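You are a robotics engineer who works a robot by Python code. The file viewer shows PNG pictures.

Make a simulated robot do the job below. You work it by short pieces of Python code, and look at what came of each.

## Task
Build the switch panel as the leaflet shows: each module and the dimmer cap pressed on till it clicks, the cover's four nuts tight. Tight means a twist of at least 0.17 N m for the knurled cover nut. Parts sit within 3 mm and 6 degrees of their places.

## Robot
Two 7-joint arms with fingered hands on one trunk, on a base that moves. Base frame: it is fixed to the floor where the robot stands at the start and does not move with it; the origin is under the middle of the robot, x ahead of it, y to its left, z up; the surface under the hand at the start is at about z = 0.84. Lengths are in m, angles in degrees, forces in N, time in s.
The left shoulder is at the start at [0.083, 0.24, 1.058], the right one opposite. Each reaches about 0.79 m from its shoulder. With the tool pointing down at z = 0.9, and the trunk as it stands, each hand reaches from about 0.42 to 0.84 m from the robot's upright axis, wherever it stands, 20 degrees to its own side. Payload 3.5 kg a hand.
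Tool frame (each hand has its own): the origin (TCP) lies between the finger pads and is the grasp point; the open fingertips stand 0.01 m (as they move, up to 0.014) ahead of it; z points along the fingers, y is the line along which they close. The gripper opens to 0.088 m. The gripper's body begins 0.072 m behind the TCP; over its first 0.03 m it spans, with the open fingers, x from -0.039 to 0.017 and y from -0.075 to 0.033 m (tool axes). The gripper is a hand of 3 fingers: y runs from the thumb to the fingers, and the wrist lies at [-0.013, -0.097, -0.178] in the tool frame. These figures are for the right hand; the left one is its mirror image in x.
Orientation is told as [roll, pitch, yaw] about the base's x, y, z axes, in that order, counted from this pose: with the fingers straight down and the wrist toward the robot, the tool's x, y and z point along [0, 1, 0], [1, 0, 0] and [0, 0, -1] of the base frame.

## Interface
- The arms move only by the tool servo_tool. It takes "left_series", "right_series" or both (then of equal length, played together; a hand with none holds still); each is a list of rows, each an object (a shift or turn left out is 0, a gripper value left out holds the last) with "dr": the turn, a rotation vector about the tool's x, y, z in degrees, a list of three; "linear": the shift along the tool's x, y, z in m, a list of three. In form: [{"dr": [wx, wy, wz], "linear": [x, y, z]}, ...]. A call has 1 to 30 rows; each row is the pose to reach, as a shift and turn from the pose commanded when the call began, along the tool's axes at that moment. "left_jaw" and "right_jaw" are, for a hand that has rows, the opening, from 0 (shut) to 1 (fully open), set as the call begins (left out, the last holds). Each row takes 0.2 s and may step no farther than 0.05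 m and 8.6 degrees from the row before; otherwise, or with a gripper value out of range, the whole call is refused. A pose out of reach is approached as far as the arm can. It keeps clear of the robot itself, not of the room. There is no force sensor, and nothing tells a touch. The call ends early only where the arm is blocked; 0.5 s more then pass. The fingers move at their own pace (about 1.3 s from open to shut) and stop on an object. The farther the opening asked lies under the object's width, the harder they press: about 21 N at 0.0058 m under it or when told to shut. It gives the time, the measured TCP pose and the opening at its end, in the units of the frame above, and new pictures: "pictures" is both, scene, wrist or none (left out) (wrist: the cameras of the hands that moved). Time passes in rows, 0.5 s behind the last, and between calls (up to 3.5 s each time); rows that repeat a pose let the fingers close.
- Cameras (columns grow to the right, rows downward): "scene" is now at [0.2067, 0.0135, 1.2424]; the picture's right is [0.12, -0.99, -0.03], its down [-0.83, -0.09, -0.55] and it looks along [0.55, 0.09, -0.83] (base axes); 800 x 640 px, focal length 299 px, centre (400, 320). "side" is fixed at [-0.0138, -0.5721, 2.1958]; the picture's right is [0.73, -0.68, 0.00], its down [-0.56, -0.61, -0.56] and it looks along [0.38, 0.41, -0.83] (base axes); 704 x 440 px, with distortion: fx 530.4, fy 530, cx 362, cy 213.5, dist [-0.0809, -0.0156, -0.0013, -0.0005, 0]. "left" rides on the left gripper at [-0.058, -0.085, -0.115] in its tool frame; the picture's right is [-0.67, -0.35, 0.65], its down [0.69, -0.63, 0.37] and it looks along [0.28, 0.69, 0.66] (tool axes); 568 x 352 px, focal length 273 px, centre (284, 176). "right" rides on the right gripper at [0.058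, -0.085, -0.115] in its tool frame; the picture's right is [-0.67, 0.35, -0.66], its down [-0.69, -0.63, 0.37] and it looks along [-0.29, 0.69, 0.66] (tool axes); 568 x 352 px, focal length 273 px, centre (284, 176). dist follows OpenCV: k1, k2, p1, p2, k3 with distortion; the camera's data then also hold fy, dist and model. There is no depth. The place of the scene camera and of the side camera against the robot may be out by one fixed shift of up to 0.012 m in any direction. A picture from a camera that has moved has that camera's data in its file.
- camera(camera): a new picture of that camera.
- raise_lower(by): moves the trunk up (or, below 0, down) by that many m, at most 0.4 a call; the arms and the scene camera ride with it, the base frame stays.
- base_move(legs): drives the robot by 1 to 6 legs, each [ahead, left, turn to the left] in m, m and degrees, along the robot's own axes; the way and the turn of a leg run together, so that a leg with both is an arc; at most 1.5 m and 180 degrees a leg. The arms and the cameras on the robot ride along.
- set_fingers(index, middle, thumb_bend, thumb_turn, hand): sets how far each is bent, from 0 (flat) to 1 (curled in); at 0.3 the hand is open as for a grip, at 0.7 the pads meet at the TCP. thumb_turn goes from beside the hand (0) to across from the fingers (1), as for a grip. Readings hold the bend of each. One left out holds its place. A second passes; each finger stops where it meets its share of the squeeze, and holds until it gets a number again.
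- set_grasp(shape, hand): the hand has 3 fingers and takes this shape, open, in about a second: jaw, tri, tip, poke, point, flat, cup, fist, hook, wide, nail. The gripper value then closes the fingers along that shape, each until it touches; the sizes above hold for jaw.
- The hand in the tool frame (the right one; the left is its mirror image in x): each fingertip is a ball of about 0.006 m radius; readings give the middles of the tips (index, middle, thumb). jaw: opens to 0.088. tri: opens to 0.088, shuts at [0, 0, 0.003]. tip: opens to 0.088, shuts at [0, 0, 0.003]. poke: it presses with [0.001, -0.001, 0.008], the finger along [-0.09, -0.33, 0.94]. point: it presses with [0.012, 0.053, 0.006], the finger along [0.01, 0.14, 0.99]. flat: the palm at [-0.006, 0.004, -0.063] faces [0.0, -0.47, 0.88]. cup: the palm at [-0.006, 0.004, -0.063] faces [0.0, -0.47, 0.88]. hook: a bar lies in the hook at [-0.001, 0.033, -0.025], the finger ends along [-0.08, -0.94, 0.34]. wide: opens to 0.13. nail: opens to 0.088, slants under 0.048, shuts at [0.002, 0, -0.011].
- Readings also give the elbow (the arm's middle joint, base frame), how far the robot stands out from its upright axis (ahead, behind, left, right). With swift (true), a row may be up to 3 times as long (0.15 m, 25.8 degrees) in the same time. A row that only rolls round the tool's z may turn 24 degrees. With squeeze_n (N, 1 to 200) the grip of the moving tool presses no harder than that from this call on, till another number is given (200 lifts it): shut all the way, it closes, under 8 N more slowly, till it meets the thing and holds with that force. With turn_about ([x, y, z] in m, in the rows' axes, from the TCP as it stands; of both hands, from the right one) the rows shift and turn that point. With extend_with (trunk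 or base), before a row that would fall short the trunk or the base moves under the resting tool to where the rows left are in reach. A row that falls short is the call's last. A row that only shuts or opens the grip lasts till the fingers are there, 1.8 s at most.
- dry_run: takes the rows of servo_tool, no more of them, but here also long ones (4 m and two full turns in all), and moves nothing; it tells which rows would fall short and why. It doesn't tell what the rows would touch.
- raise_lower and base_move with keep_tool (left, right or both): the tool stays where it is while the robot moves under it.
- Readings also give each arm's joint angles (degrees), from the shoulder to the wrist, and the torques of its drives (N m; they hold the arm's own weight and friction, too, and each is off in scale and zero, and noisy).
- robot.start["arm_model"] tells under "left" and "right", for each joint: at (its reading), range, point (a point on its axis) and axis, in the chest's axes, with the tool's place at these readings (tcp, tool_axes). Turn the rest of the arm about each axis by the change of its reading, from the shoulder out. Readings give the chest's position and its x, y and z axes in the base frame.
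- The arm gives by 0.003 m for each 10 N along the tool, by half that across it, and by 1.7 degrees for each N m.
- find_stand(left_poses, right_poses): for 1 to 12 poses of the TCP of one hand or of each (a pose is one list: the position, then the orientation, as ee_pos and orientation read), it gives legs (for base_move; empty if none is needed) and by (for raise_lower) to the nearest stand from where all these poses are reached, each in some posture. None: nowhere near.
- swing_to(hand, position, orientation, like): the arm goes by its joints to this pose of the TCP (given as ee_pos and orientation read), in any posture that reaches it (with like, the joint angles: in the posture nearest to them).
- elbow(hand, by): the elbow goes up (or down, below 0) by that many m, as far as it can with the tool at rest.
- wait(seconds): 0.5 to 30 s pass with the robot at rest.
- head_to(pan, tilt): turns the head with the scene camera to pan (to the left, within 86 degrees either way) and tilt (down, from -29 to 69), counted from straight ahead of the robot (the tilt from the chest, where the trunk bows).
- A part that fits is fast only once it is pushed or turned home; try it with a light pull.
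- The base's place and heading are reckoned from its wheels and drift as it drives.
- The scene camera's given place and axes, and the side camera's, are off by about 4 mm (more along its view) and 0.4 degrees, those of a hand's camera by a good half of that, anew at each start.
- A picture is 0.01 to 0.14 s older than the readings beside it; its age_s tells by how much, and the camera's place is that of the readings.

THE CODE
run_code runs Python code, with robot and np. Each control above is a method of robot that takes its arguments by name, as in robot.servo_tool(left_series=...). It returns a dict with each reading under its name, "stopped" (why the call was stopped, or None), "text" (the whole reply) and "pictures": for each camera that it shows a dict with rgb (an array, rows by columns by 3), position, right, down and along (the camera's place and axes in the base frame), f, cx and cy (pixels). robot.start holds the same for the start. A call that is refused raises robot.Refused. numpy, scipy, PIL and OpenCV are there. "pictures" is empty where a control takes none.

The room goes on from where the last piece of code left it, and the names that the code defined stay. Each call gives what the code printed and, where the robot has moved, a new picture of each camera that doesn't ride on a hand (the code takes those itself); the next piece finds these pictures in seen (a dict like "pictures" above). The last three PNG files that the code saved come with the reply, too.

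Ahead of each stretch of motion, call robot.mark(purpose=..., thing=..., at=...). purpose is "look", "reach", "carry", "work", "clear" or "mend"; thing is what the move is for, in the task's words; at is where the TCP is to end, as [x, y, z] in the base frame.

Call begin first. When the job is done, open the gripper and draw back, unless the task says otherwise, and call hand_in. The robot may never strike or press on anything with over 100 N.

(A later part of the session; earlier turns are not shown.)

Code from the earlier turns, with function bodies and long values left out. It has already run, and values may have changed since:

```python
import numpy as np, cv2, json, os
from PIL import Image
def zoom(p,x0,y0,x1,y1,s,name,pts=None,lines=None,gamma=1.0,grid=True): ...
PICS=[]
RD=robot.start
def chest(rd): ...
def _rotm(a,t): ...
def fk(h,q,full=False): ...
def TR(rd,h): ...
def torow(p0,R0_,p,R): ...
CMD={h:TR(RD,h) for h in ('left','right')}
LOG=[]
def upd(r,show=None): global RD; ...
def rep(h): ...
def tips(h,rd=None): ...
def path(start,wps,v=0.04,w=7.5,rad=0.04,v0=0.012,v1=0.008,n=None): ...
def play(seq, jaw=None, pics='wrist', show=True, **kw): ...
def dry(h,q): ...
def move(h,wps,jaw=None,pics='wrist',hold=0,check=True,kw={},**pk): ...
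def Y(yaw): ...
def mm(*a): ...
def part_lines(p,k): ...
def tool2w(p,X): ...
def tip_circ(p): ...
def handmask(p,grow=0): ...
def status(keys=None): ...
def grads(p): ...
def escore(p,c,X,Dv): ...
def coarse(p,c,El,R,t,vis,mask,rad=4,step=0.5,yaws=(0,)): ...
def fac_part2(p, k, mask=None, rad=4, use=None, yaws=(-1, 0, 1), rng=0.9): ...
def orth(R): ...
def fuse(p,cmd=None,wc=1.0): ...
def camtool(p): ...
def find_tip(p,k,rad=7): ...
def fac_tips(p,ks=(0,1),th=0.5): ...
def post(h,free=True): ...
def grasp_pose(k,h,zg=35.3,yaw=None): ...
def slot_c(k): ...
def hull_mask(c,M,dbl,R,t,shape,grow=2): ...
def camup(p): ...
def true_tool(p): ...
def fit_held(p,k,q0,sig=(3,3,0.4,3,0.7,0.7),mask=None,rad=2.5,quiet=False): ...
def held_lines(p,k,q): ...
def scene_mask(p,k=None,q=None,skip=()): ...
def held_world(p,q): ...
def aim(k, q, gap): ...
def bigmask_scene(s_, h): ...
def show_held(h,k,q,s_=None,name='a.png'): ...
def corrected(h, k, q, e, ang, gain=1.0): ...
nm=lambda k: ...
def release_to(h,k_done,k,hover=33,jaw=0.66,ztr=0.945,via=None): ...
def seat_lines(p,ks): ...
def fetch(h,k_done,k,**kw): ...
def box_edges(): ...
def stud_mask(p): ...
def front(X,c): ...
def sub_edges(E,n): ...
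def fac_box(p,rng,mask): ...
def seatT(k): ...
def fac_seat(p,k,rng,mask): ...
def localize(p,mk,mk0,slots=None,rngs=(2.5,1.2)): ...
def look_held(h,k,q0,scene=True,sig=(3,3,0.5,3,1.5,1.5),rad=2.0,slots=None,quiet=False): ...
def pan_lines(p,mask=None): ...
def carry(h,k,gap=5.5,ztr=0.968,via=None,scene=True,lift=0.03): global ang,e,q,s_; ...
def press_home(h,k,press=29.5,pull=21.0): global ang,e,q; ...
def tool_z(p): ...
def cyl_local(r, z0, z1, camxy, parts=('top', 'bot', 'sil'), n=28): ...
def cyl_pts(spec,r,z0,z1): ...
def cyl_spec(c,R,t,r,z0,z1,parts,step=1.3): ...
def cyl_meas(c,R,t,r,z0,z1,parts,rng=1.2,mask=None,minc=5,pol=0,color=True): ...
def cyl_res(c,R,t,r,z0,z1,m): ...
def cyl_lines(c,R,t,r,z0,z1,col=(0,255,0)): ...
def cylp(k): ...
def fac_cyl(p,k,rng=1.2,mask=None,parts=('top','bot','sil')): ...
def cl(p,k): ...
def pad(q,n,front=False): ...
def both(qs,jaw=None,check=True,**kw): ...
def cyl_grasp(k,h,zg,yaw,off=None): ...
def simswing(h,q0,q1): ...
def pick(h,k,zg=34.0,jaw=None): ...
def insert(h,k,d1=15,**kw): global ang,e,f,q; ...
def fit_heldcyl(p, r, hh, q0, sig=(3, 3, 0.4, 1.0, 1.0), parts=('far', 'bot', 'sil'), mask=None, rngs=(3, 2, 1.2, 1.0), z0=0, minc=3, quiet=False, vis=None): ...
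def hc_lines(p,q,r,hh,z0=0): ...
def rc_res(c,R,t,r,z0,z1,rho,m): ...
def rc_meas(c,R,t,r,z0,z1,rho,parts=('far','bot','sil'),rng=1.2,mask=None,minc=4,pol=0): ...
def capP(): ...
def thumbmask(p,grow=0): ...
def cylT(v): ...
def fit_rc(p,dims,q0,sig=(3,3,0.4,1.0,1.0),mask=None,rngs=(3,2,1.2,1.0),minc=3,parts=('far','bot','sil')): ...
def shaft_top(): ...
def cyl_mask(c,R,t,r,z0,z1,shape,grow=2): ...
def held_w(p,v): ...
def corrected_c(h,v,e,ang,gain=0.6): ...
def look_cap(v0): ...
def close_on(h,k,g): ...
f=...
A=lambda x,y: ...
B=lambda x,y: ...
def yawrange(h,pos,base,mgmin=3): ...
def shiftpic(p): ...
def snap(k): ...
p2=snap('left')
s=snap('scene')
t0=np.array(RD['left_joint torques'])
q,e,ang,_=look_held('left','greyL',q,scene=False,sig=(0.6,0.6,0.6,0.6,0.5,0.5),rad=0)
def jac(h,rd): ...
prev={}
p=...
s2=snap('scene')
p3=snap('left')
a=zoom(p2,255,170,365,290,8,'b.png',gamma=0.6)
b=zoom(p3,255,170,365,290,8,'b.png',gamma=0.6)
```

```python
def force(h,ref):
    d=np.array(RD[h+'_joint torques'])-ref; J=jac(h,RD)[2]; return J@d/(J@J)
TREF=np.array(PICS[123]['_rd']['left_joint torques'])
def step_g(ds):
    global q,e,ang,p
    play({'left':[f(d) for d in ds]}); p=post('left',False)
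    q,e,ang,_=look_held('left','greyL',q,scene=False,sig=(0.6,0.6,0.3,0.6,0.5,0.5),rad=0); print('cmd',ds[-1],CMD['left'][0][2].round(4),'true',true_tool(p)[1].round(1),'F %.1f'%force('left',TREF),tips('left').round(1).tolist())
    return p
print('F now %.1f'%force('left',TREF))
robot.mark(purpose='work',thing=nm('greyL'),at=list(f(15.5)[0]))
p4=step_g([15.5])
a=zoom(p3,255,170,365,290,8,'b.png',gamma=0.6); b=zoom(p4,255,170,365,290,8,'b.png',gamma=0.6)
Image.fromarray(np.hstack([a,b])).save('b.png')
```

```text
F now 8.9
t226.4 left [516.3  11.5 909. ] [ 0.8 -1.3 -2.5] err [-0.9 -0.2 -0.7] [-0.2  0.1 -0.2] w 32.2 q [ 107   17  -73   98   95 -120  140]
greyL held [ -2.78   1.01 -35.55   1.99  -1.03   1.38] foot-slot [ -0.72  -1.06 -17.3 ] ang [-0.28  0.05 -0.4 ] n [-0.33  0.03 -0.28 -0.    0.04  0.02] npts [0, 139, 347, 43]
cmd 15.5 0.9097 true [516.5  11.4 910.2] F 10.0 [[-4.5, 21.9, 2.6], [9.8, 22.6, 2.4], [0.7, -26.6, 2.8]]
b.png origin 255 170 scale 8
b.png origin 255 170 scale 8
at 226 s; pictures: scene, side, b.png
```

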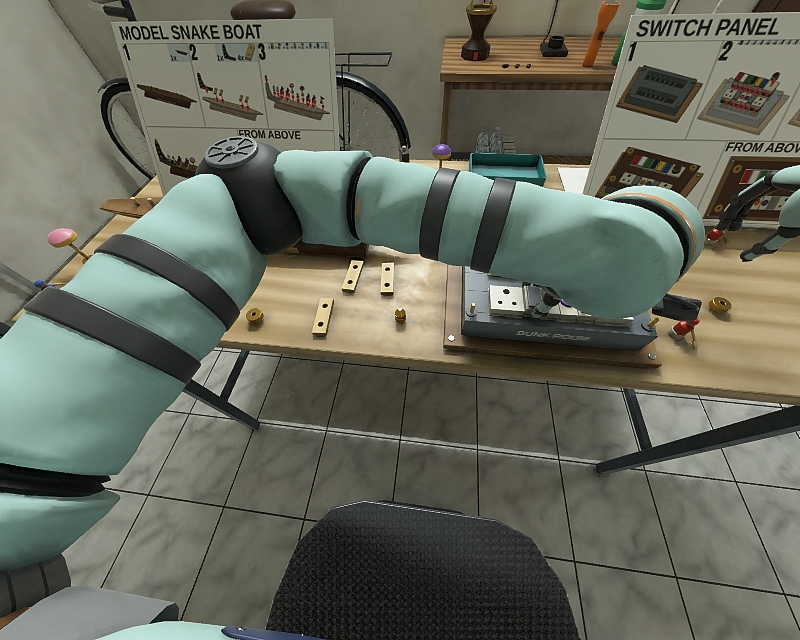

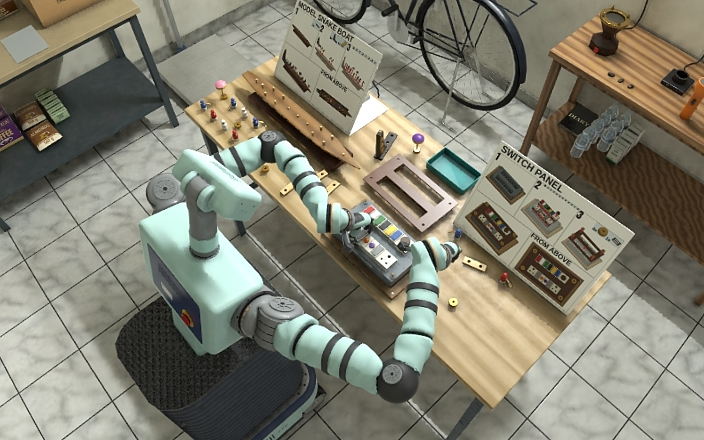

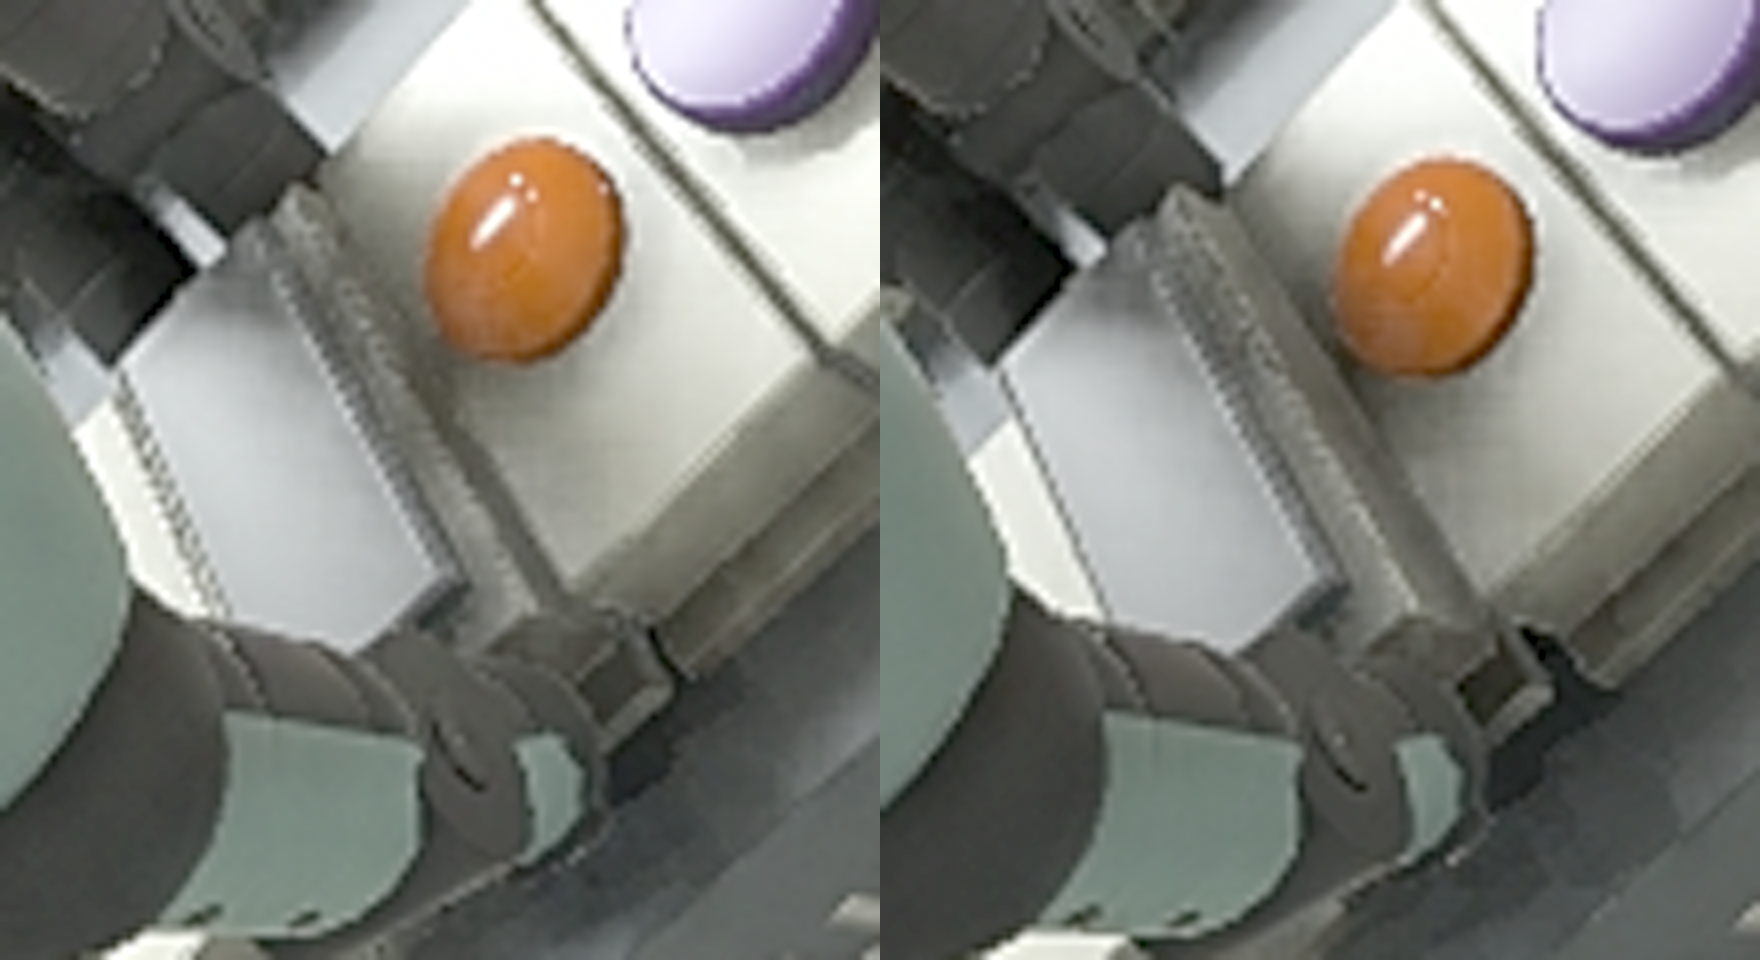

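```python
for h in('right','left'):
    pv=None
    for l in LOG:
        if h+'_ee_pos' not in l: continue
        P_=np.array(l[h+'_ee_pos'])*1000
        if pv is not None and np.abs(np.array(l[h+'_joint angles'])-pv[h+'_joint angles']).max()>0.25 or (pv is not None and abs(l[h+'_width']-pv[h+'_width'])>0.003):
            d=np.array(l[h+'_joint torques'])-pv[h+'_joint torques']; J=jac(h,l)[2]; dp=P_-np.array(pv[h+'_ee_pos'])*1000
            if np.linalg.norm(dp[:2])<12: print(h,l['t'],P_.round(0),'dz %.1f'%dp[2],'dF %.1f'%(J@d/(J@J)),d.round(1),'dq',(np.array(l[h+'_joint angles'])-pv[h+'_joint angles']).round(1))
        pv=l
```

```text
32.8 dF -0.1 [-0.5  0.7  0.   0.1 -0.1  0.   0. ] dq [-3.6 -1.7 -1.1 -0.1 -5.5  3.8  1.2]
right 53.8 [ 561. -409.  876.] dz 0.1 dF -0.6 [-0.5  0.5 -0.3 -0.2  0.1  0.1 -0. ] dq [-0.1  0.   0.  -0.1  0.   0.5 -0.7]
right 59.1 [515.  -7. 913.] dz -18.9 dF -3.2 [-1.  -0.9 -1.5 -0.3  0.2  0.1 -0. ] dq [-1.9 -0.6 -1.6  0.8 -3.3  0.5  0.2]
right 60.8 [515.  -7. 903.] dz -9.7 dF 6.6 [ 2.8  1.2  2.2  0.9 -0.5 -0.4  0.1] dq [-0.7 -0.2 -0.6  0.3 -1.1  0.5  0.2]
right 66.7 [ 484. -395.  877.] dz -33.4 dF 0.7 [0.1 1.  0.1 0.8 0.  0.1 0. ] dq [-3.  -2.6 -2.1  0.  -7.4  4.4  1.7]
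right 68.5 [ 486. -396.  877.] dz -0.4 dF -0.5 [-0.2 -0.  -0.3 -0.2 -0.  -0.   0. ] dq [0.  0.1 0.  0.  0.1 0.  0. ]
right 74.1 [591. -53. 915.] dz -19.6 dF -3.1 [-1.2 -0.8 -1.5  0.8  0.6  0.  -0. ] dq [-2.4 -0.5 -0.3  0.3 -3.4  2.5 -2.9]
right 75.7 [590. -53. 906.] dz -9.4 dF 8.5 [ 4.1  0.9  3.2  0.5 -0.9  0.   0. ] dq [-0.8 -0.3 -0.4  0.  -0.9  0.7 -0.4]
right 82.1 [ 725. -450.  876.] dz -33.8 dF -0.0 [ 0.2 -0.3 -0.2 -0.1 -0.   0.  -0. ] dq [-3.2 -1.3  0.  -0.3 -1.8  4.3 -1.5]
right 83.4 [ 725. -449.  876.] dz -0.4 dF -0.4 [-0.4  0.2 -0.1  0.2 -0.  -0.1  0. ] dq [-0.1  0.1  0.   0.1 -0.1  0.1  0. ]
right 89.4 [589. -31. 915.] dz -17.6 dF -2.8 [-1.5 -0.3 -1.  -0.3 -0.  -0.2 -0. ] dq [-1.8 -0.7 -1.3  0.3 -3.4  1.   0.1]
right 91.0 [588. -31. 904.] dz -11.3 dF 7.5 [ 3.8  1.3  2.4  0.  -0.8 -0.2  0.1] dq [-0.9 -0.3 -0.4  0.  -1.   0.6 -0.1]
right 97.1 [ 635. -397.  875.] dz -34.3 dF 0.8 [ 0.6 -0.1  0.2 -0.   0.1 -0.1 -0.1] dq [-3.9 -1.6  0.8  0.  -2.3  3.9 -3.4]
right 98.4 [ 635. -396.  876.] dz 0.3 dF -0.9 [-0.9  0.1  0.1 -0.  -0.1 -0.   0.1] dq [ 0.1  0.   0.  -0.2  0.1 -0.1  0. ]
right 103.9 [590.  -8. 913.] dz -20.1 dF -2.1 [-1.1 -0.1 -0.7 -0.1  0.1 -0.1  0. ] dq [-2.  -0.4 -1.1  1.  -3.9  1.3  1.9]
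right 105.7 [590.  -8. 904.] dz -8.9 dF 8.3 [ 4.4  1.3  2.4 -0.3 -0.9 -0.3  0. ] dq [-0.9 -0.1 -0.3  0.1 -1.1  0.7  0. ]
right 112.3 [ 566. -460.  874.] dz -36.1 dF -0.6 [-0.8  0.2  0.1  0.3 -0.   0.1 -0. ] dq [-3.4 -1.9 -1.3  0.2 -5.6  4.8  1.4]
right 113.6 [ 565. -460.  877.] dz 3.0 dF -0.3 [-0.1  0.1 -0.2  0.   0.   0.  -0. ] dq [ 0.   0.1  0.   0.1  0.1 -0.1  0. ]
right 119.5 [588.  17. 914.] dz -17.9 dF -3.7 [-1.9 -1.2 -1.  -0.4  0.3 -0.1  0. ] dq [-1.7 -0.8 -0.8 -0.2 -2.   1.2  0. ]
right 121.4 [588.  16. 904.] dz -9.7 dF 9.6 [ 5.1  0.6  3.  -0.  -1.   0.   0.2] dq [-0.7 -0.3 -0.5  0.  -0.8  0.2  0.6]
right 122.2 [588.  16. 903.] dz -1.7 dF -24.1 [-12.3  -2.6  -7.9   0.4   2.7   0.6  -0.2] dq [-0.5 -0.1 -0.2 -0.1 -1.4  0.6 -0.2]
right 122.8 [588.  16. 904.] dz 1.2 dF 18.0 [ 9.4  1.9  5.6  0.6 -1.6 -0.3  0.2] dq [ 0.4  0.1  0.1  0.3  1.  -0.6  0.4]
right 129.2 [ 567. -348.  876.] dz -34.0 dF 0.0 [ 0.4 -0.1 -0.4  0.2  0.  -0.   0.1] dq [-4.1 -1.3 -1.1  0.2 -5.9  3.9  1. ]
right 130.7 [ 567. -347.  876.] dz 0.3 dF -0.7 [-0.6  0.1  0.  -0.   0.1 -0.   0. ] dq [0.  0.1 0.1 0.  0.  0.  0. ]
right 136.6 [590.  61. 914.] dz -20.2 dF -3.4 [-1.8 -0.6 -0.9 -0.1  0.3  0.2  0. ] dq [-2.2 -0.6 -0.8  0.  -3.1  2.2 -1.3]
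right 138.2 [591.  61. 904.] dz -9.2 dF 7.2 [ 3.3  2.   2.3  0.3 -0.9 -0.2  0.1] dq [-0.8 -0.1 -0.3  0.3 -1.   0.6  0.1]
right 144.4 [ 707. -514.  894.] dz -0.2 dF 0.4 [-0.   0.4  0.1  0.6 -0.   0.1  0.1] dq [ 0.3  0.2  0.1  0.1  0.  -0.3  0.1]
right 145.5 [ 706. -514.  895.] dz 0.8 dF -0.1 [-0.   0.  -0.2  0.   0.  -0.  -0. ] dq [-0.1  0.2  0.   0.4  0.1 -0.2  0.3]
right 155.8 [ 707. -515.  894.] dz -1.3 dF -0.2 [ 0.3 -0.9  0.  -0.1 -0.  -0.  -0. ] dq [-0.1  0.3 -0.1  0.5 -0.1 -0.1  0.4]
right 165.0 [ 707. -514.  854.] dz -40.1 dF 1.1 [ 0.7  0.4  0.  -0.3  0.   0.1 -0. ] dq [-3.7 -2.5 -0.1 -2.3 -2.2  5.8 -2.2]
right 166.7 [ 707. -514.  853.] dz -0.1 dF -0.1 [-0.1  0.2 -0.  -0.1 -0.  -0.  -0. ] dq [0. 0. 0. 0. 0. 0. 0.]
right 172.8 [588. -85. 922.] dz -12.0 dF -0.5 [-0.2  0.1 -0.3 -0.1 -0.   0.   0. ] dq [-0.6 -0.8 -1.1  0.2 -1.4 -0.2  0.7]
right 173.9 [588. -84. 915.] dz -6.4 dF -9.9 [-4.8 -2.2 -3.4 -0.1  0.9  0.2 -0.1] dq [-0.9 -0.3 -0.2 -0.1 -1.4  0.8 -0.2]
right 174.8 [588. -85. 918.] dz 2.2 dF 14.7 [ 7.   2.6  5.3 -0.  -1.4 -0.4  0.1] dq [ 0.5  0.3  0.1  0.4  1.  -0.5  0.3]
right 222.1 [ 586. -224.  968.] dz -1.7 dF 0.1 [-0.1  0.4 -0.1 -0.3 -0.   0.  -0. ] dq [-0.1 -0.1 -0.1  0.1 -0.2 -0.1  0.3]
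left 8.4 [ 396.  367. 1113.] dz -0.7 dF 0.6 [ 0.2  0.1  0.1 -0.2  0.   0.  -0. ] dq [-0.1  0.2 -0.5 -0.1 -0.5  0.7 -0.3]
left 9.7 [ 398.  367. 1114.] dz 0.2 dF -0.9 [-0.1 -0.8 -0.1  0.2 -0.1  0.1 -0. ] dq [ 0.1 -0.1  0.5  0.   0.5 -0.6  0.3]
left 14.8 [ 398.  367. 1113.] dz -0.2 dF 0.0 [-0.2  0.2  0.1 -0.   0.   0.   0. ] dq [-0.3 -0.3 -0.8  0.5 -1.   1.  -0.4]
left 27.6 [ 398.  368. 1113.] dz -1.0 dF -0.7 [-0.1 -0.  -0.2  0.3 -0.  -0.1  0. ] dq [ 0.2  0.1  0.8 -0.2  0.8 -0.9  0.4]
left 51.4 [ 398.  365. 1114.] dz -0.7 dF -0.5 [-0.4  0.6 -0.4 -0.4 -0.1  0.1 -0. ] dq [-0.1  0.  -0.4  0.1 -0.4  0.5 -0.2]
left 57.6 [ 398.  367. 1114.] dz 1.1 dF -0.7 [-0.4  0.4 -0.2  0.1  0.   0.1  0.1] dq [ 0.1  0.1  0.4 -0.1  0.5 -0.5  0.3]
left 72.6 [ 398.  368. 1114.] dz -0.3 dF -0.2 [-0.1  0.2 -0.2 -0.1  0.  -0.   0. ] dq [-0.1 -0.2 -0.1  0.3 -0.2  0.1  0.1]
left 87.9 [ 398.  368. 1114.] dz -0.1 dF -0.3 [-0.  -0.4 -0.1 -0.1 -0.   0.  -0. ] dq [ 0.1  0.2  0.3 -0.1  0.3 -0.3  0.2]
left 111.1 [ 398.  366. 1114.] dz -0.1 dF 0.4 [ 0.   0.6 -0.1 -0.3 -0.   0.1 -0. ] dq [ 0.   0.  -0.2 -0.1 -0.2  0.3 -0.2]
left 122.2 [ 397.  367. 1114.] dz 1.1 dF -0.4 [-0.4  0.9 -0.6 -0.6 -0.1  0.1 -0.1] dq [-0.1  0.1 -0.4  0.  -0.4  0.5 -0.3]
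left 122.8 [ 398.  367. 1114.] dz -0.6 dF 0.6 [ 0.5 -0.7  0.5  0.5  0.1 -0.1  0.1] dq [ 0.1  0.   0.3 -0.1  0.3 -0.4  0.1]
left 144.4 [586. 361. 917.] dz -1.4 dF 1.2 [ 0.3 -3.1  0.7  1.6 -0.2  0.1  0. ] dq [-21.6  -7.7  30.9  -0.9 -12.2 -13.9   9. ]
left 145.5 [585. 363. 878.] dz -38.8 dF -0.8 [-0.6  0.8 -0.1 -0.6 -0.  -0.   0.1] dq [-0.5  2.5 -7.1  0.1 -4.4  9.1  0.7]
left 146.1 [586. 363. 875.] dz -3.3 dF 1.3 [ 1.   0.3  0.2 -0.1  0.1 -0.1  0. ] dq [ 2.   1.1 -3.3 -0.4  0.9  1.9 -0.7]
left 147.4 [586. 363. 875.] dz -0.3 dF -1.7 [-0.9 -0.2 -0.6  0.1 -0.1 -0.  -0. ] dq [ 0.   0.1  0.  -0.1  0.1  0.   0. ]
left 157.4 [590. -93. 914.] dz -25.9 dF -3.3 [-2.   1.1 -1.1 -0.6 -0.1 -0.3 -0. ] dq [-2.5 -0.8 -1.7  0.1 -3.7  2.3 -0.3]
left 159.1 [590. -94. 904.] dz -10.4 dF 5.8 [ 2.9  1.5  1.4  0.2 -0.7 -0.2  0.1] dq [-0.9 -0.1 -0.4  0.  -0.8  0.5 -0.1]
left 174.8 [591. 500. 909.] dz -0.9 dF -0.4 [-0.9  0.9 -0.2  0.4  0.1  0.   0. ] dq [-0.1  0.2  0.2  0.3  0.1  0.1  0.1]
left 183.2 [591. 500. 875.] dz -34.5 dF 0.5 [ 0.5 -0.3  0.3  0.   0.  -0.  -0. ] dq [-3.1 -2.3 -0.8 -0.3 -4.2  4.4 -0.4]
left 184.5 [592. 500. 875.] dz 0.5 dF -1.8 [-0.9 -0.4 -0.7 -0.1  0.  -0.1  0. ] dq [0. 0. 0. 0. 0. 0. 0.]
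left 190.4 [519.  46. 913.] dz -19.5 dF -4.4 [-1.9 -0.6 -1.5  0.9  0.7  0.  -0.1] dq [-1.9 -1.1 -1.3 -0.8 -3.3  0.9 -0.9]
left 192.0 [519.  46. 904.] dz -8.9 dF 6.4 [ 2.9  1.7  1.7 -0.9 -0.9 -0.6  0.2] dq [-1.  -0.3 -0.5  0.  -1.6  0.8 -0.5]
left 197.7 [502. 376. 875.] dz -35.4 dF 0.5 [-0.2  1.1  0.2  0.6  0.   0.  -0. ] dq [-3.4 -3.  -1.8  0.1 -7.2  2.8  1.5]
left 199.0 [502. 376. 875.] dz 0.3 dF -1.7 [-0.3 -1.1 -0.6  0.4  0.2 -0.1  0. ] dq [ 0.1 -0.1  0.1  0.   0.  -0.1  0.1]
left 204.4 [591.  35. 912.] dz -22.2 dF -2.3 [-1.1  0.8 -1.3 -0.5 -0.3 -0.5  0. ] dq [-1.6 -0.9 -1.7 -0.1 -3.4  0.8 -0.2]
left 206.1 [591.  34. 903.] dz -8.6 dF 7.4 [ 3.8  1.2  2.3  0.5 -0.8 -0.2  0. ] dq [-0.7 -0.3 -0.4  0.  -1.   0.7 -0.2]
left 215.2 [566. 708. 876.] dz -59.3 dF -0.3 [-0.1 -0.5  0.1  0.4  0.  -0.   0. ] dq [-4.8 -5.3  1.2  0.2 -5.   5.7 -5.9]
left 216.5 [564. 710. 876.] dz 0.3 dF -0.7 [ 0.1 -0.2 -0.6 -0.3  0.  -0.3  0. ] dq [-0.2  0.   0.2  0.1  0.1  0.1  0. ]
left 223.6 [517.  11. 913.] dz -20.4 dF -1.7 [-0.9  0.5 -0.8 -0.3 -0.2 -0.1 -0. ] dq [-2.4 -0.9 -1.5  0.6 -4.4  1.7  0. ]
left 225.4 [517.  12. 905.] dz -7.7 dF 9.0 [ 3.9  0.6  2.6  0.4 -1.  -0.5  0.1] dq [-1.3 -0.4 -0.1  0.1 -1.  -0.5  0.4]
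left 226.4 [516.  12. 909.] dz 3.7 dF 1.1 [ 0.8 -0.1  0.1 -0.6  0.1 -0.   0. ] dq [ 0.4  0.1  0.2  0.   0.5 -0.1  0. ]
at 226 s; pictures: none, as the robot has not moved
```

```python
robot.mark(purpose='mend',thing=nm('greyL'),at=list(f(-7)[0]))
p5=step_g([10,3,-4,-7])
f=corrected('left','greyL',q,e,ang,gain=0.8)
robot.mark(purpose='mend',thing=nm('greyL'),at=list(f(23.5)[0]))
p6=step_g([-3,1,6,12,17])
p7=step_g([21])
p8=step_g([24])
```

```text
t227.7 left [517.1  11.6 934.1] [ 0.8 -1.5 -2.5] err [-0.1 -0.1  1.9] [-0.2 -0.1 -0.2] w 32.3 q [ 110   18  -72   98   99 -121  139]
greyL held [ -2.61   1.19 -35.49   1.12  -1.87   1.65] foot-slot [ 0.19 -0.31  7.42] ang [-1.1   0.13 -1.33] n [-0.37 -0.13 -0.04 -0.01  0.02  0.02] npts [1, 164, 418, 132]
cmd -7 0.9322 true [517.1  12.  934.8] F -0.9 [[-4.9, 22.7, 2.5], [9.8, 22.6, 2.4], [1.2, -27.1, 1.7]]
t229.0 left [516.1  12.6 911.7] [ 1.9 -1.8 -1. ] err [-0.9  1.1  3.9] [ 0.1 -0.3  0. ] w 32.3 q [ 109   16  -75   97   97 -121  141]
greyL held [ -2.56   0.78 -35.55   1.25  -1.73   1.65] foot-slot [ -0.34   0.17 -15.53] ang [-0.   -0.19  0.16] n [-0.14 -0.64  0.27  0.1   0.05  0.02] npts [0, 121, 384, 42]
cmd 17 0.9078 true [516.4  12.3 911.9] F -5.2 [[-4.9, 22.7, 2.5], [9.9, 20.2, 3.0], [-0.2, -27.2, 1.6]]
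t229.7 left [516.7  10.1 910. ] [ 1.8 -1.8 -1. ] err [-0.3 -1.4  6.2] [-0.  -0.3  0. ] w 32.6 q [ 108   16  -75   97   96 -120  141]
greyL held [ -2.42   0.4  -35.54   1.49  -1.42   1.61] foot-slot [ -0.2   -0.26 -17.45] ang [ 0.35 -0.19  0.42] n [-0.24  0.55  0.02  0.02  0.04  0.07] npts [0, 135, 392, 47]
cmd 21 0.9038 true [516.4  12.3 910. ] F -9.8 [[-4.9, 22.7, 2.5], [9.6, 21.1, 1.6], [-0.2, -27.2, 1.6]]
t230.3 left [517.1  10.7 906.3] [ 1.8 -1.4 -1.1] err [ 0.1 -0.8  5.5] [-0.   0.1 -0.1] w 32.6 q [ 108   16  -75   97   96 -120  140]
greyL held [ -2.4    0.57 -35.55   1.47  -1.51   1.61] foot-slot [ -0.29  -0.51 -20.96] ang [0.22 0.23 0.43] n [ 0.28  0.51 -0.22 -0.04  0.1   0.04] npts [0, 100, 306, 56]
cmd 24 0.9008 true [516.6  11.9 906.5] F -8.3 [[-4.9, 22.7, 2.5], [9.6, 21.1, 1.6], [-0.2, -27.2, 1.6]]
at 230 s; pictures: scene, side
```

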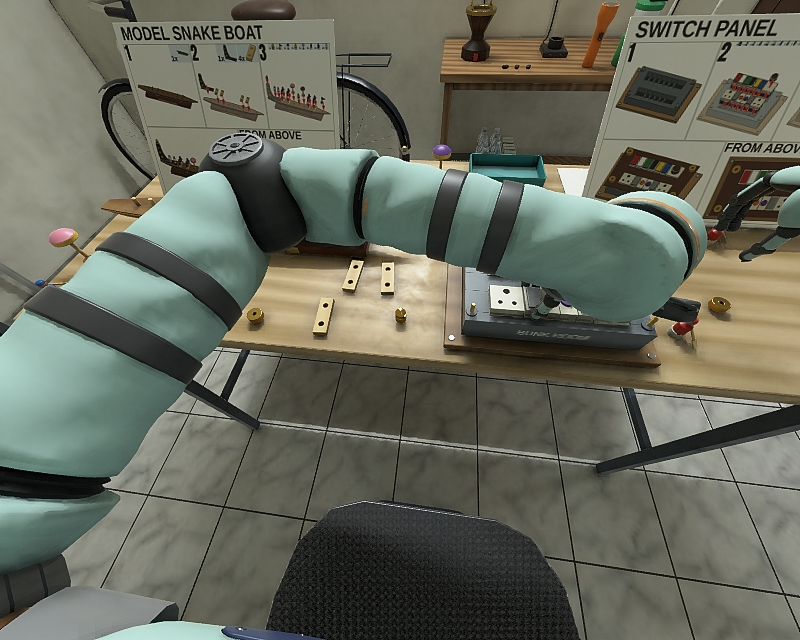

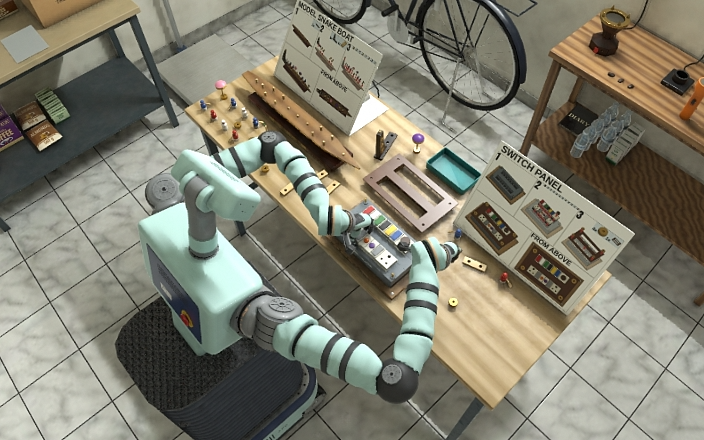

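```python
robot.mark(purpose='work',thing=nm('greyL'),at=list(f(23.5)[0]))
p9=step_g([28,33,37.5,37.5])
p10=step_g([30,24,21.5])
a=zoom(p9,255,170,365,290,8,'b.png',gamma=0.6); b=zoom(p10,255,170,365,290,8,'b.png',gamma=0.6)
Image.fromarray(np.hstack([a,b])).save('b.png')
```

```text
t231.4 left [516.4  12.4 902.6] [ 1.7 -1.8 -0.9] err [-0.6  0.9 15.3] [-0.1 -0.3  0.1] w 33.7 q [ 107   16  -74   96   95 -121  140]
greyL held [ -2.33   0.2  -35.59   1.48  -1.35   1.65] foot-slot [ -0.11  -0.33 -24.54] ang [ 0.19 -0.15  0.45] n [0.22 0.03 0.22 0.05 0.11 0.07] npts [0, 145, 413, 17]
cmd 37.5 0.8873 true [516.4  12.5 903. ] F -31.6 [[-4.9, 22.7, 2.5], [9.7, 22.3, 1.7], [-0.2, -27.2, 1.6]]
t232.2 left [517.  13. 904.] [ 1.9 -1.1 -1.1] err [-0.   1.5  0.7] [ 0.1  0.4 -0.1] w 32.5 q [ 108   16  -74   97   96 -121  141]
greyL held [ -2.32   0.35 -35.57   1.64  -1.51   1.65] foot-slot [ -0.32   0.09 -23.27] ang [0.25 0.51 0.56] n [ 0.49  0.31 -0.03  0.    0.13 -0.06] npts [0, 144, 409, 39]
cmd 21.5 0.9033 true [516.6  12.7 904.2] F 3.1 [[-4.9, 22.7, 2.5], [8.5, 21.5, 2.8], [-0.2, -27.2, 1.6]]
b.png origin 255 170 scale 8
b.png origin 255 170 scale 8
at 232 s; pictures: scene, side, b.png
```

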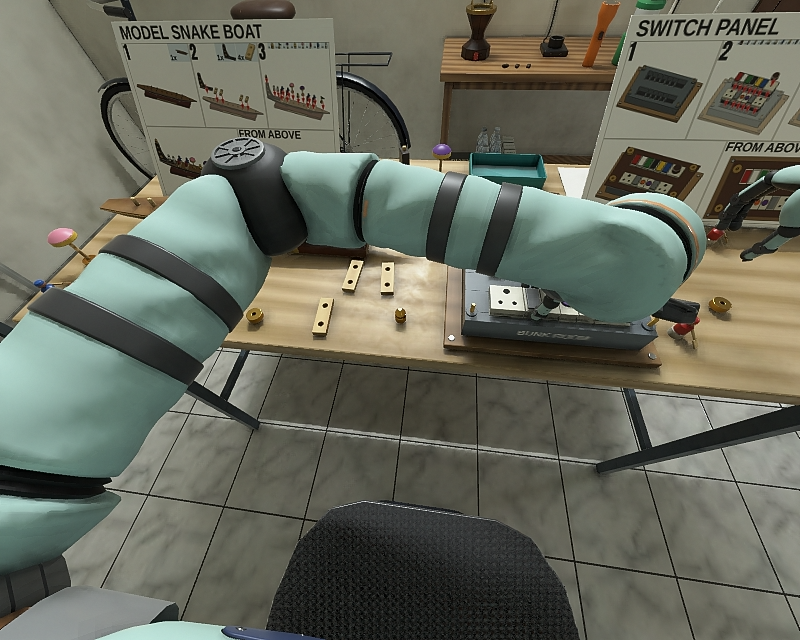

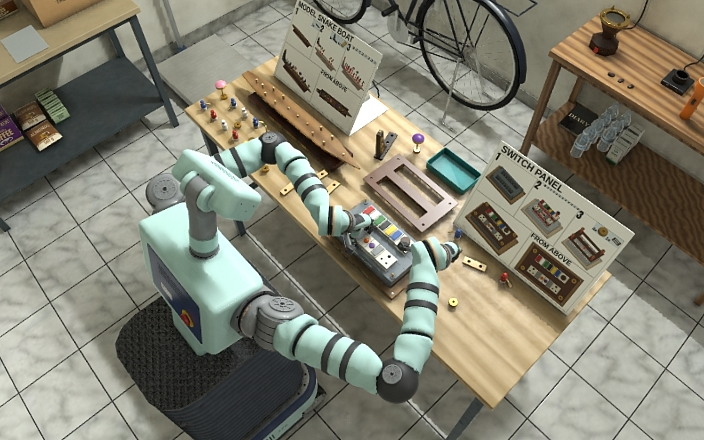

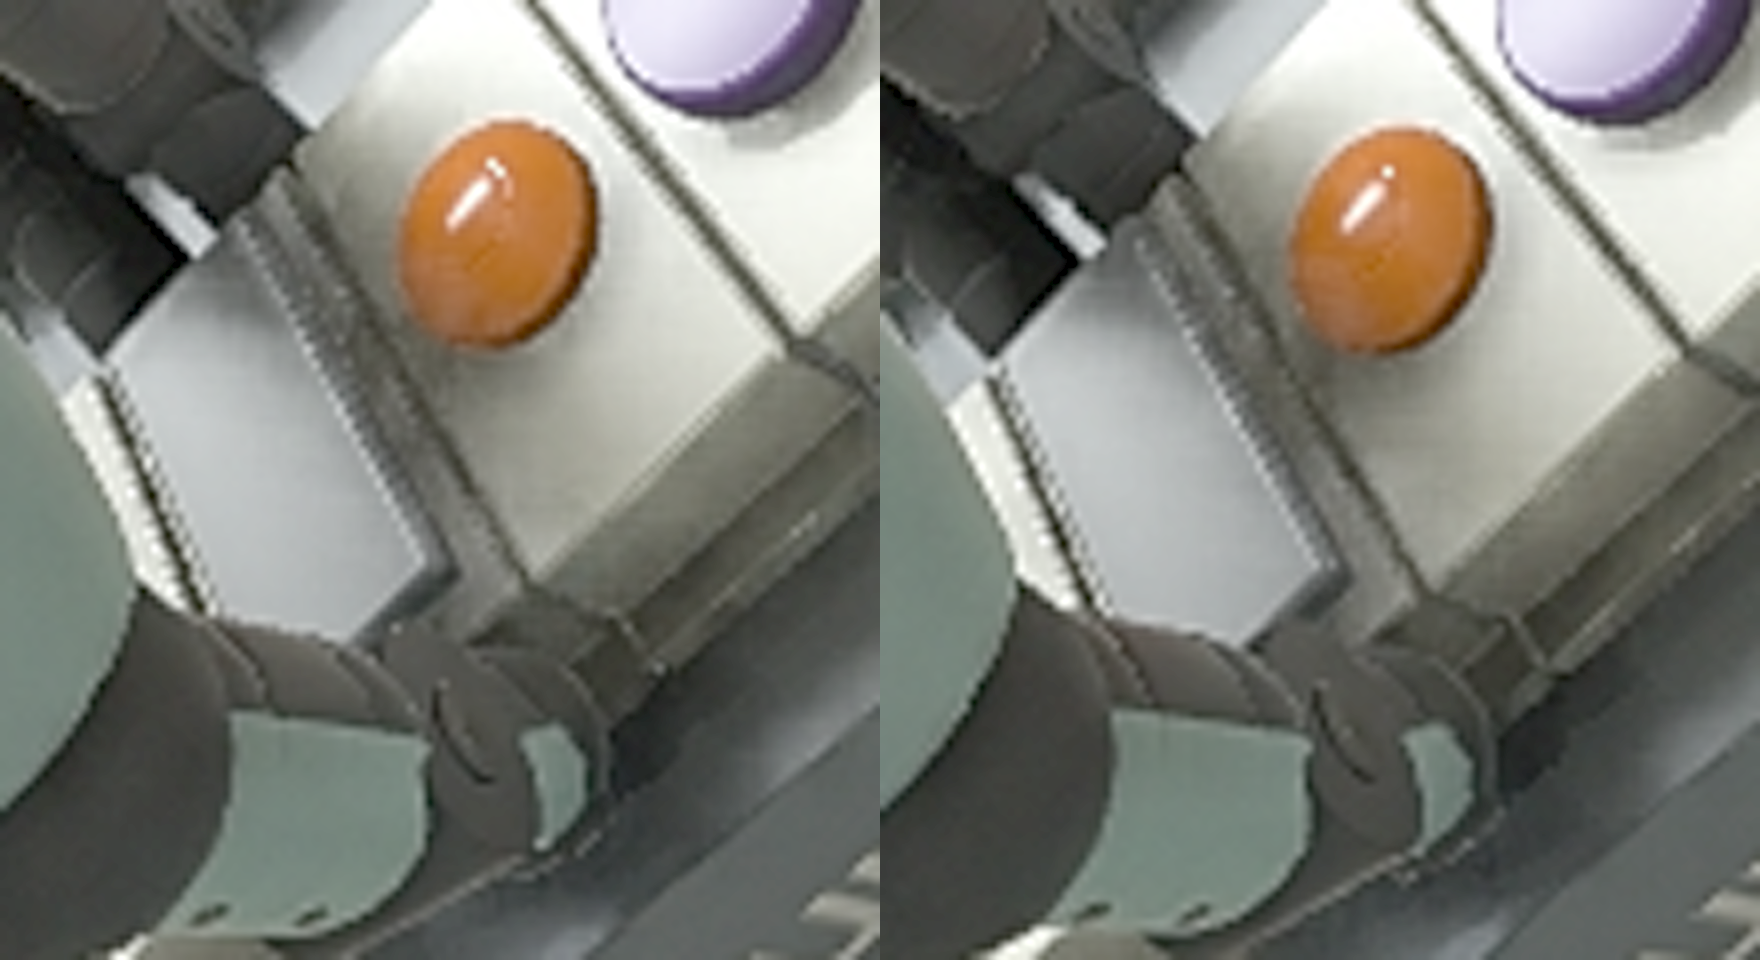

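```python
robot.mark(purpose='work',thing=nm('greyL'),at=list(f(17.5)[0]))
p11=step_g([19.5,17.5])
a=zoom(p10,255,170,365,290,8,'b.png',gamma=0.6); b=zoom(p11,255,170,365,290,8,'b.png',gamma=0.6)
Image.fromarray(np.hstack([a,b])).save('b.png')
```

```text
t233.0 left [517.3  12.7 907.1] [ 1.8 -1.3 -1.1] err [ 0.3  1.2 -0.2] [-0.   0.2 -0.1] w 32.5 q [ 108   16  -74   97   96 -121  141]
greyL held [ -2.64   0.01 -35.71   1.24  -1.47   1.63] foot-slot [ -0.43  -0.2  -19.8 ] ang [0.2  0.36 0.1 ] n [ 0.08 -0.3   0.22  0.05  0.1   0.01] npts [0, 142, 416, 53]
cmd 17.5 0.9073 true [516.7  12.8 907.8] F 8.8 [[-4.9, 22.7, 2.5], [8.5, 21.5, 2.8], [-0.2, -27.2, 1.6]]
b.png origin 255 170 scale 8
b.png origin 255 170 scale 8
at 233 s; pictures: scene, side, b.png
```

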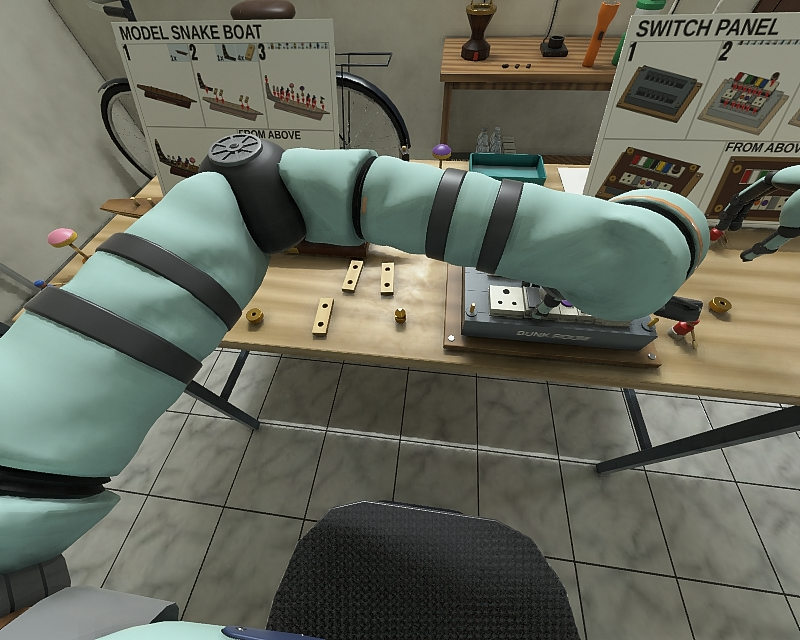

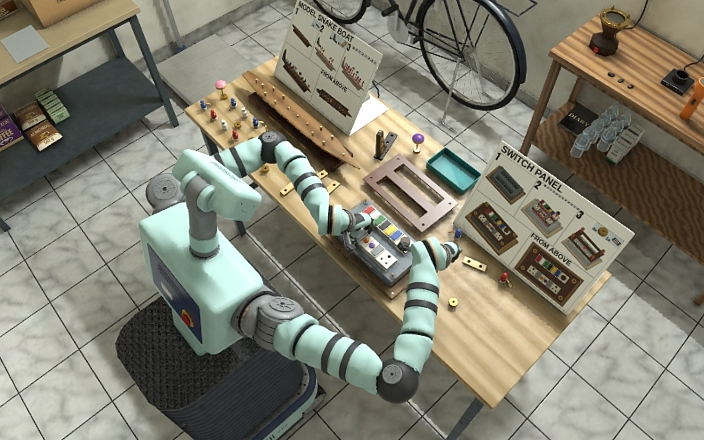

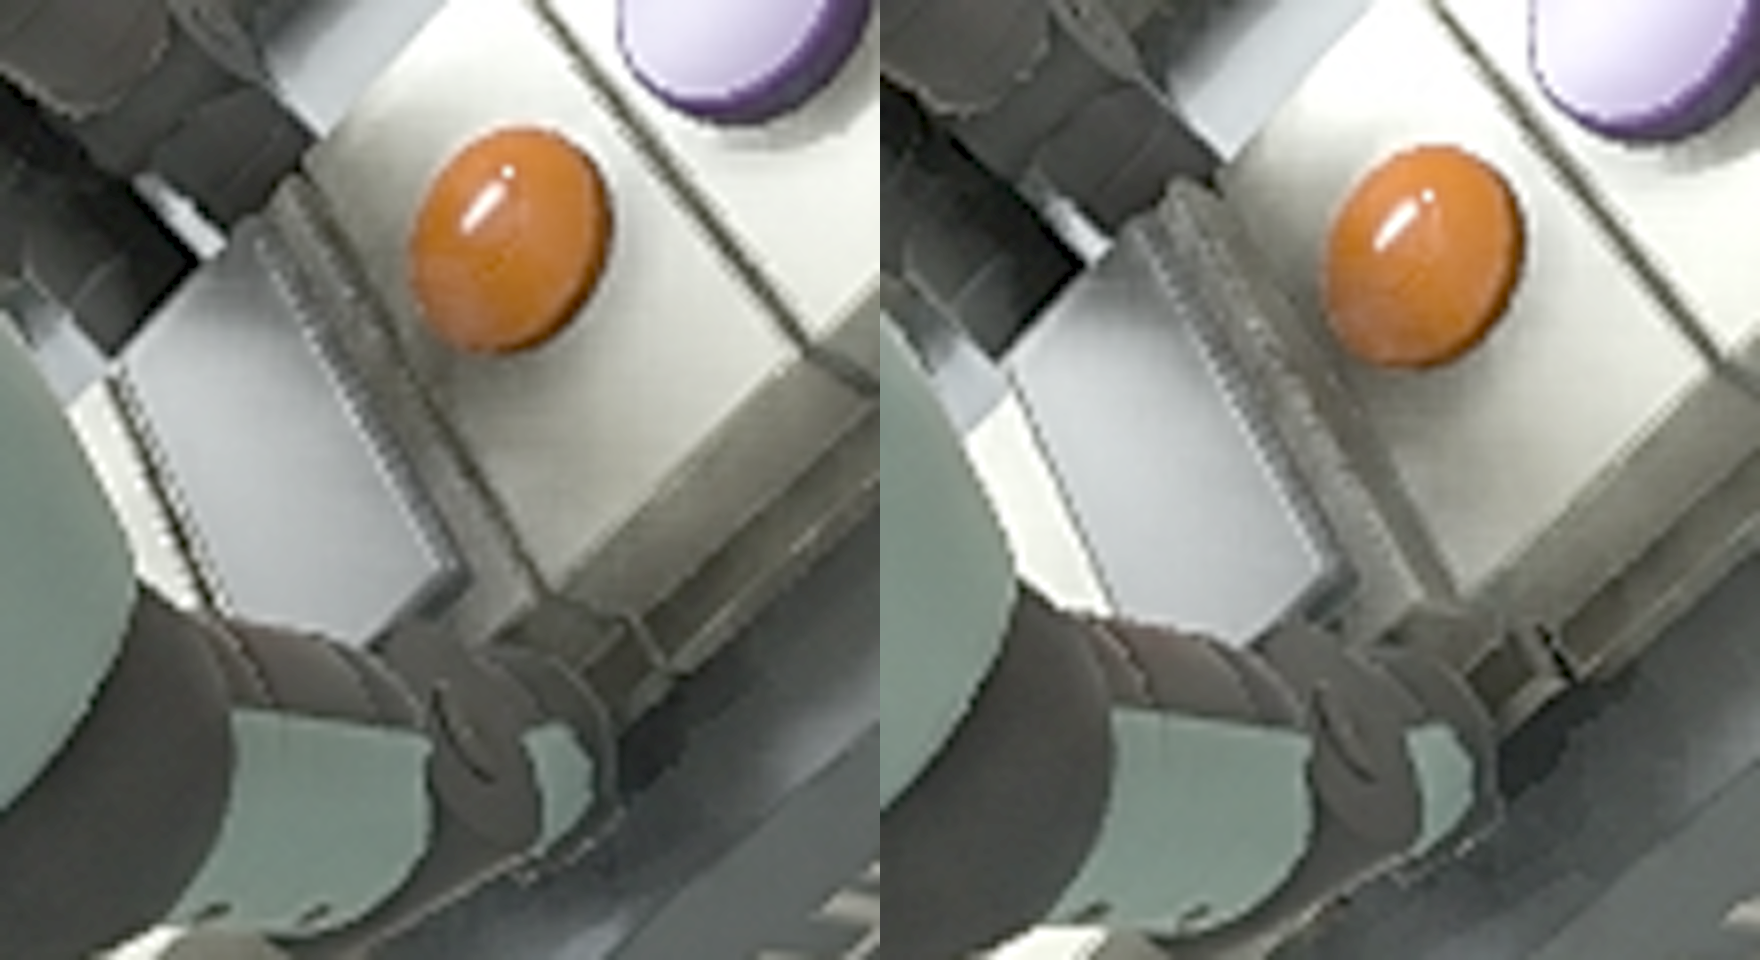

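```python
robot.mark(purpose='mend',thing=nm('greyL'),at=list(f(15)[0]))
p12=step_g([12,5,-1,-3.5,-1,4,10,16])
if e[2]>-12.5: raise RuntimeError('catches')
robot.mark(purpose='work',thing=nm('greyL'),at=list(f(23.5)[0]))
p13=step_g([21,26,30,33.5,33.5,26,21.7])
a=zoom(p10,255,170,365,290,8,'b.png',gamma=0.6); b=zoom(p13,255,170,365,290,8,'b.png',gamma=0.6)
Image.fromarray(np.hstack([a,b])).save('b.png')
```

```text
t235.0 left [517.2  11.6 912. ] [ 1.8 -1.4 -1.1] err [0.2 0.1 3.2] [-0.   0.1 -0.1] w 32.4 q [ 109   16  -74   97   97 -121  141]
greyL held [ -2.45   0.09 -35.67   1.32  -1.49   1.67] foot-slot [ -0.13  -0.39 -15.19] ang [0.27 0.23 0.22] n [-0.19  0.1   0.08  0.04  0.05  0.05] npts [0, 139, 417, 42]
cmd 16 0.9088 true [516.7  12.5 912.4] F -3.0 [[-4.9, 22.7, 2.5], [8.5, 21.5, 2.8], [-0.2, -27.2, 1.6]]
t236.9 left [516.1  12.2 903. ] [ 1.8 -1.3 -1.1] err [-0.9  0.7 -0.1] [-0.   0.2 -0.1] w 32.8 q [ 108   16  -74   97   96 -121  141]
greyL held [ -2.48  -0.08 -35.64   1.58  -1.19   1.53] foot-slot [ -0.36  -0.4  -23.31] ang [0.55 0.17 0.5 ] n [-0.16 -0.04  0.14  0.03  0.06  0.06] npts [0, 144, 415, 53]
cmd 21.7 0.9031 true [516.6  12.6 904.2] F 2.8 [[-4.9, 22.7, 2.5], [8.5, 21.5, 2.8], [-0.2, -27.2, 1.6]]
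b.png origin 255 170 scale 8
b.png origin 255 170 scale 8
at 237 s; pictures: scene, side, b.png
```

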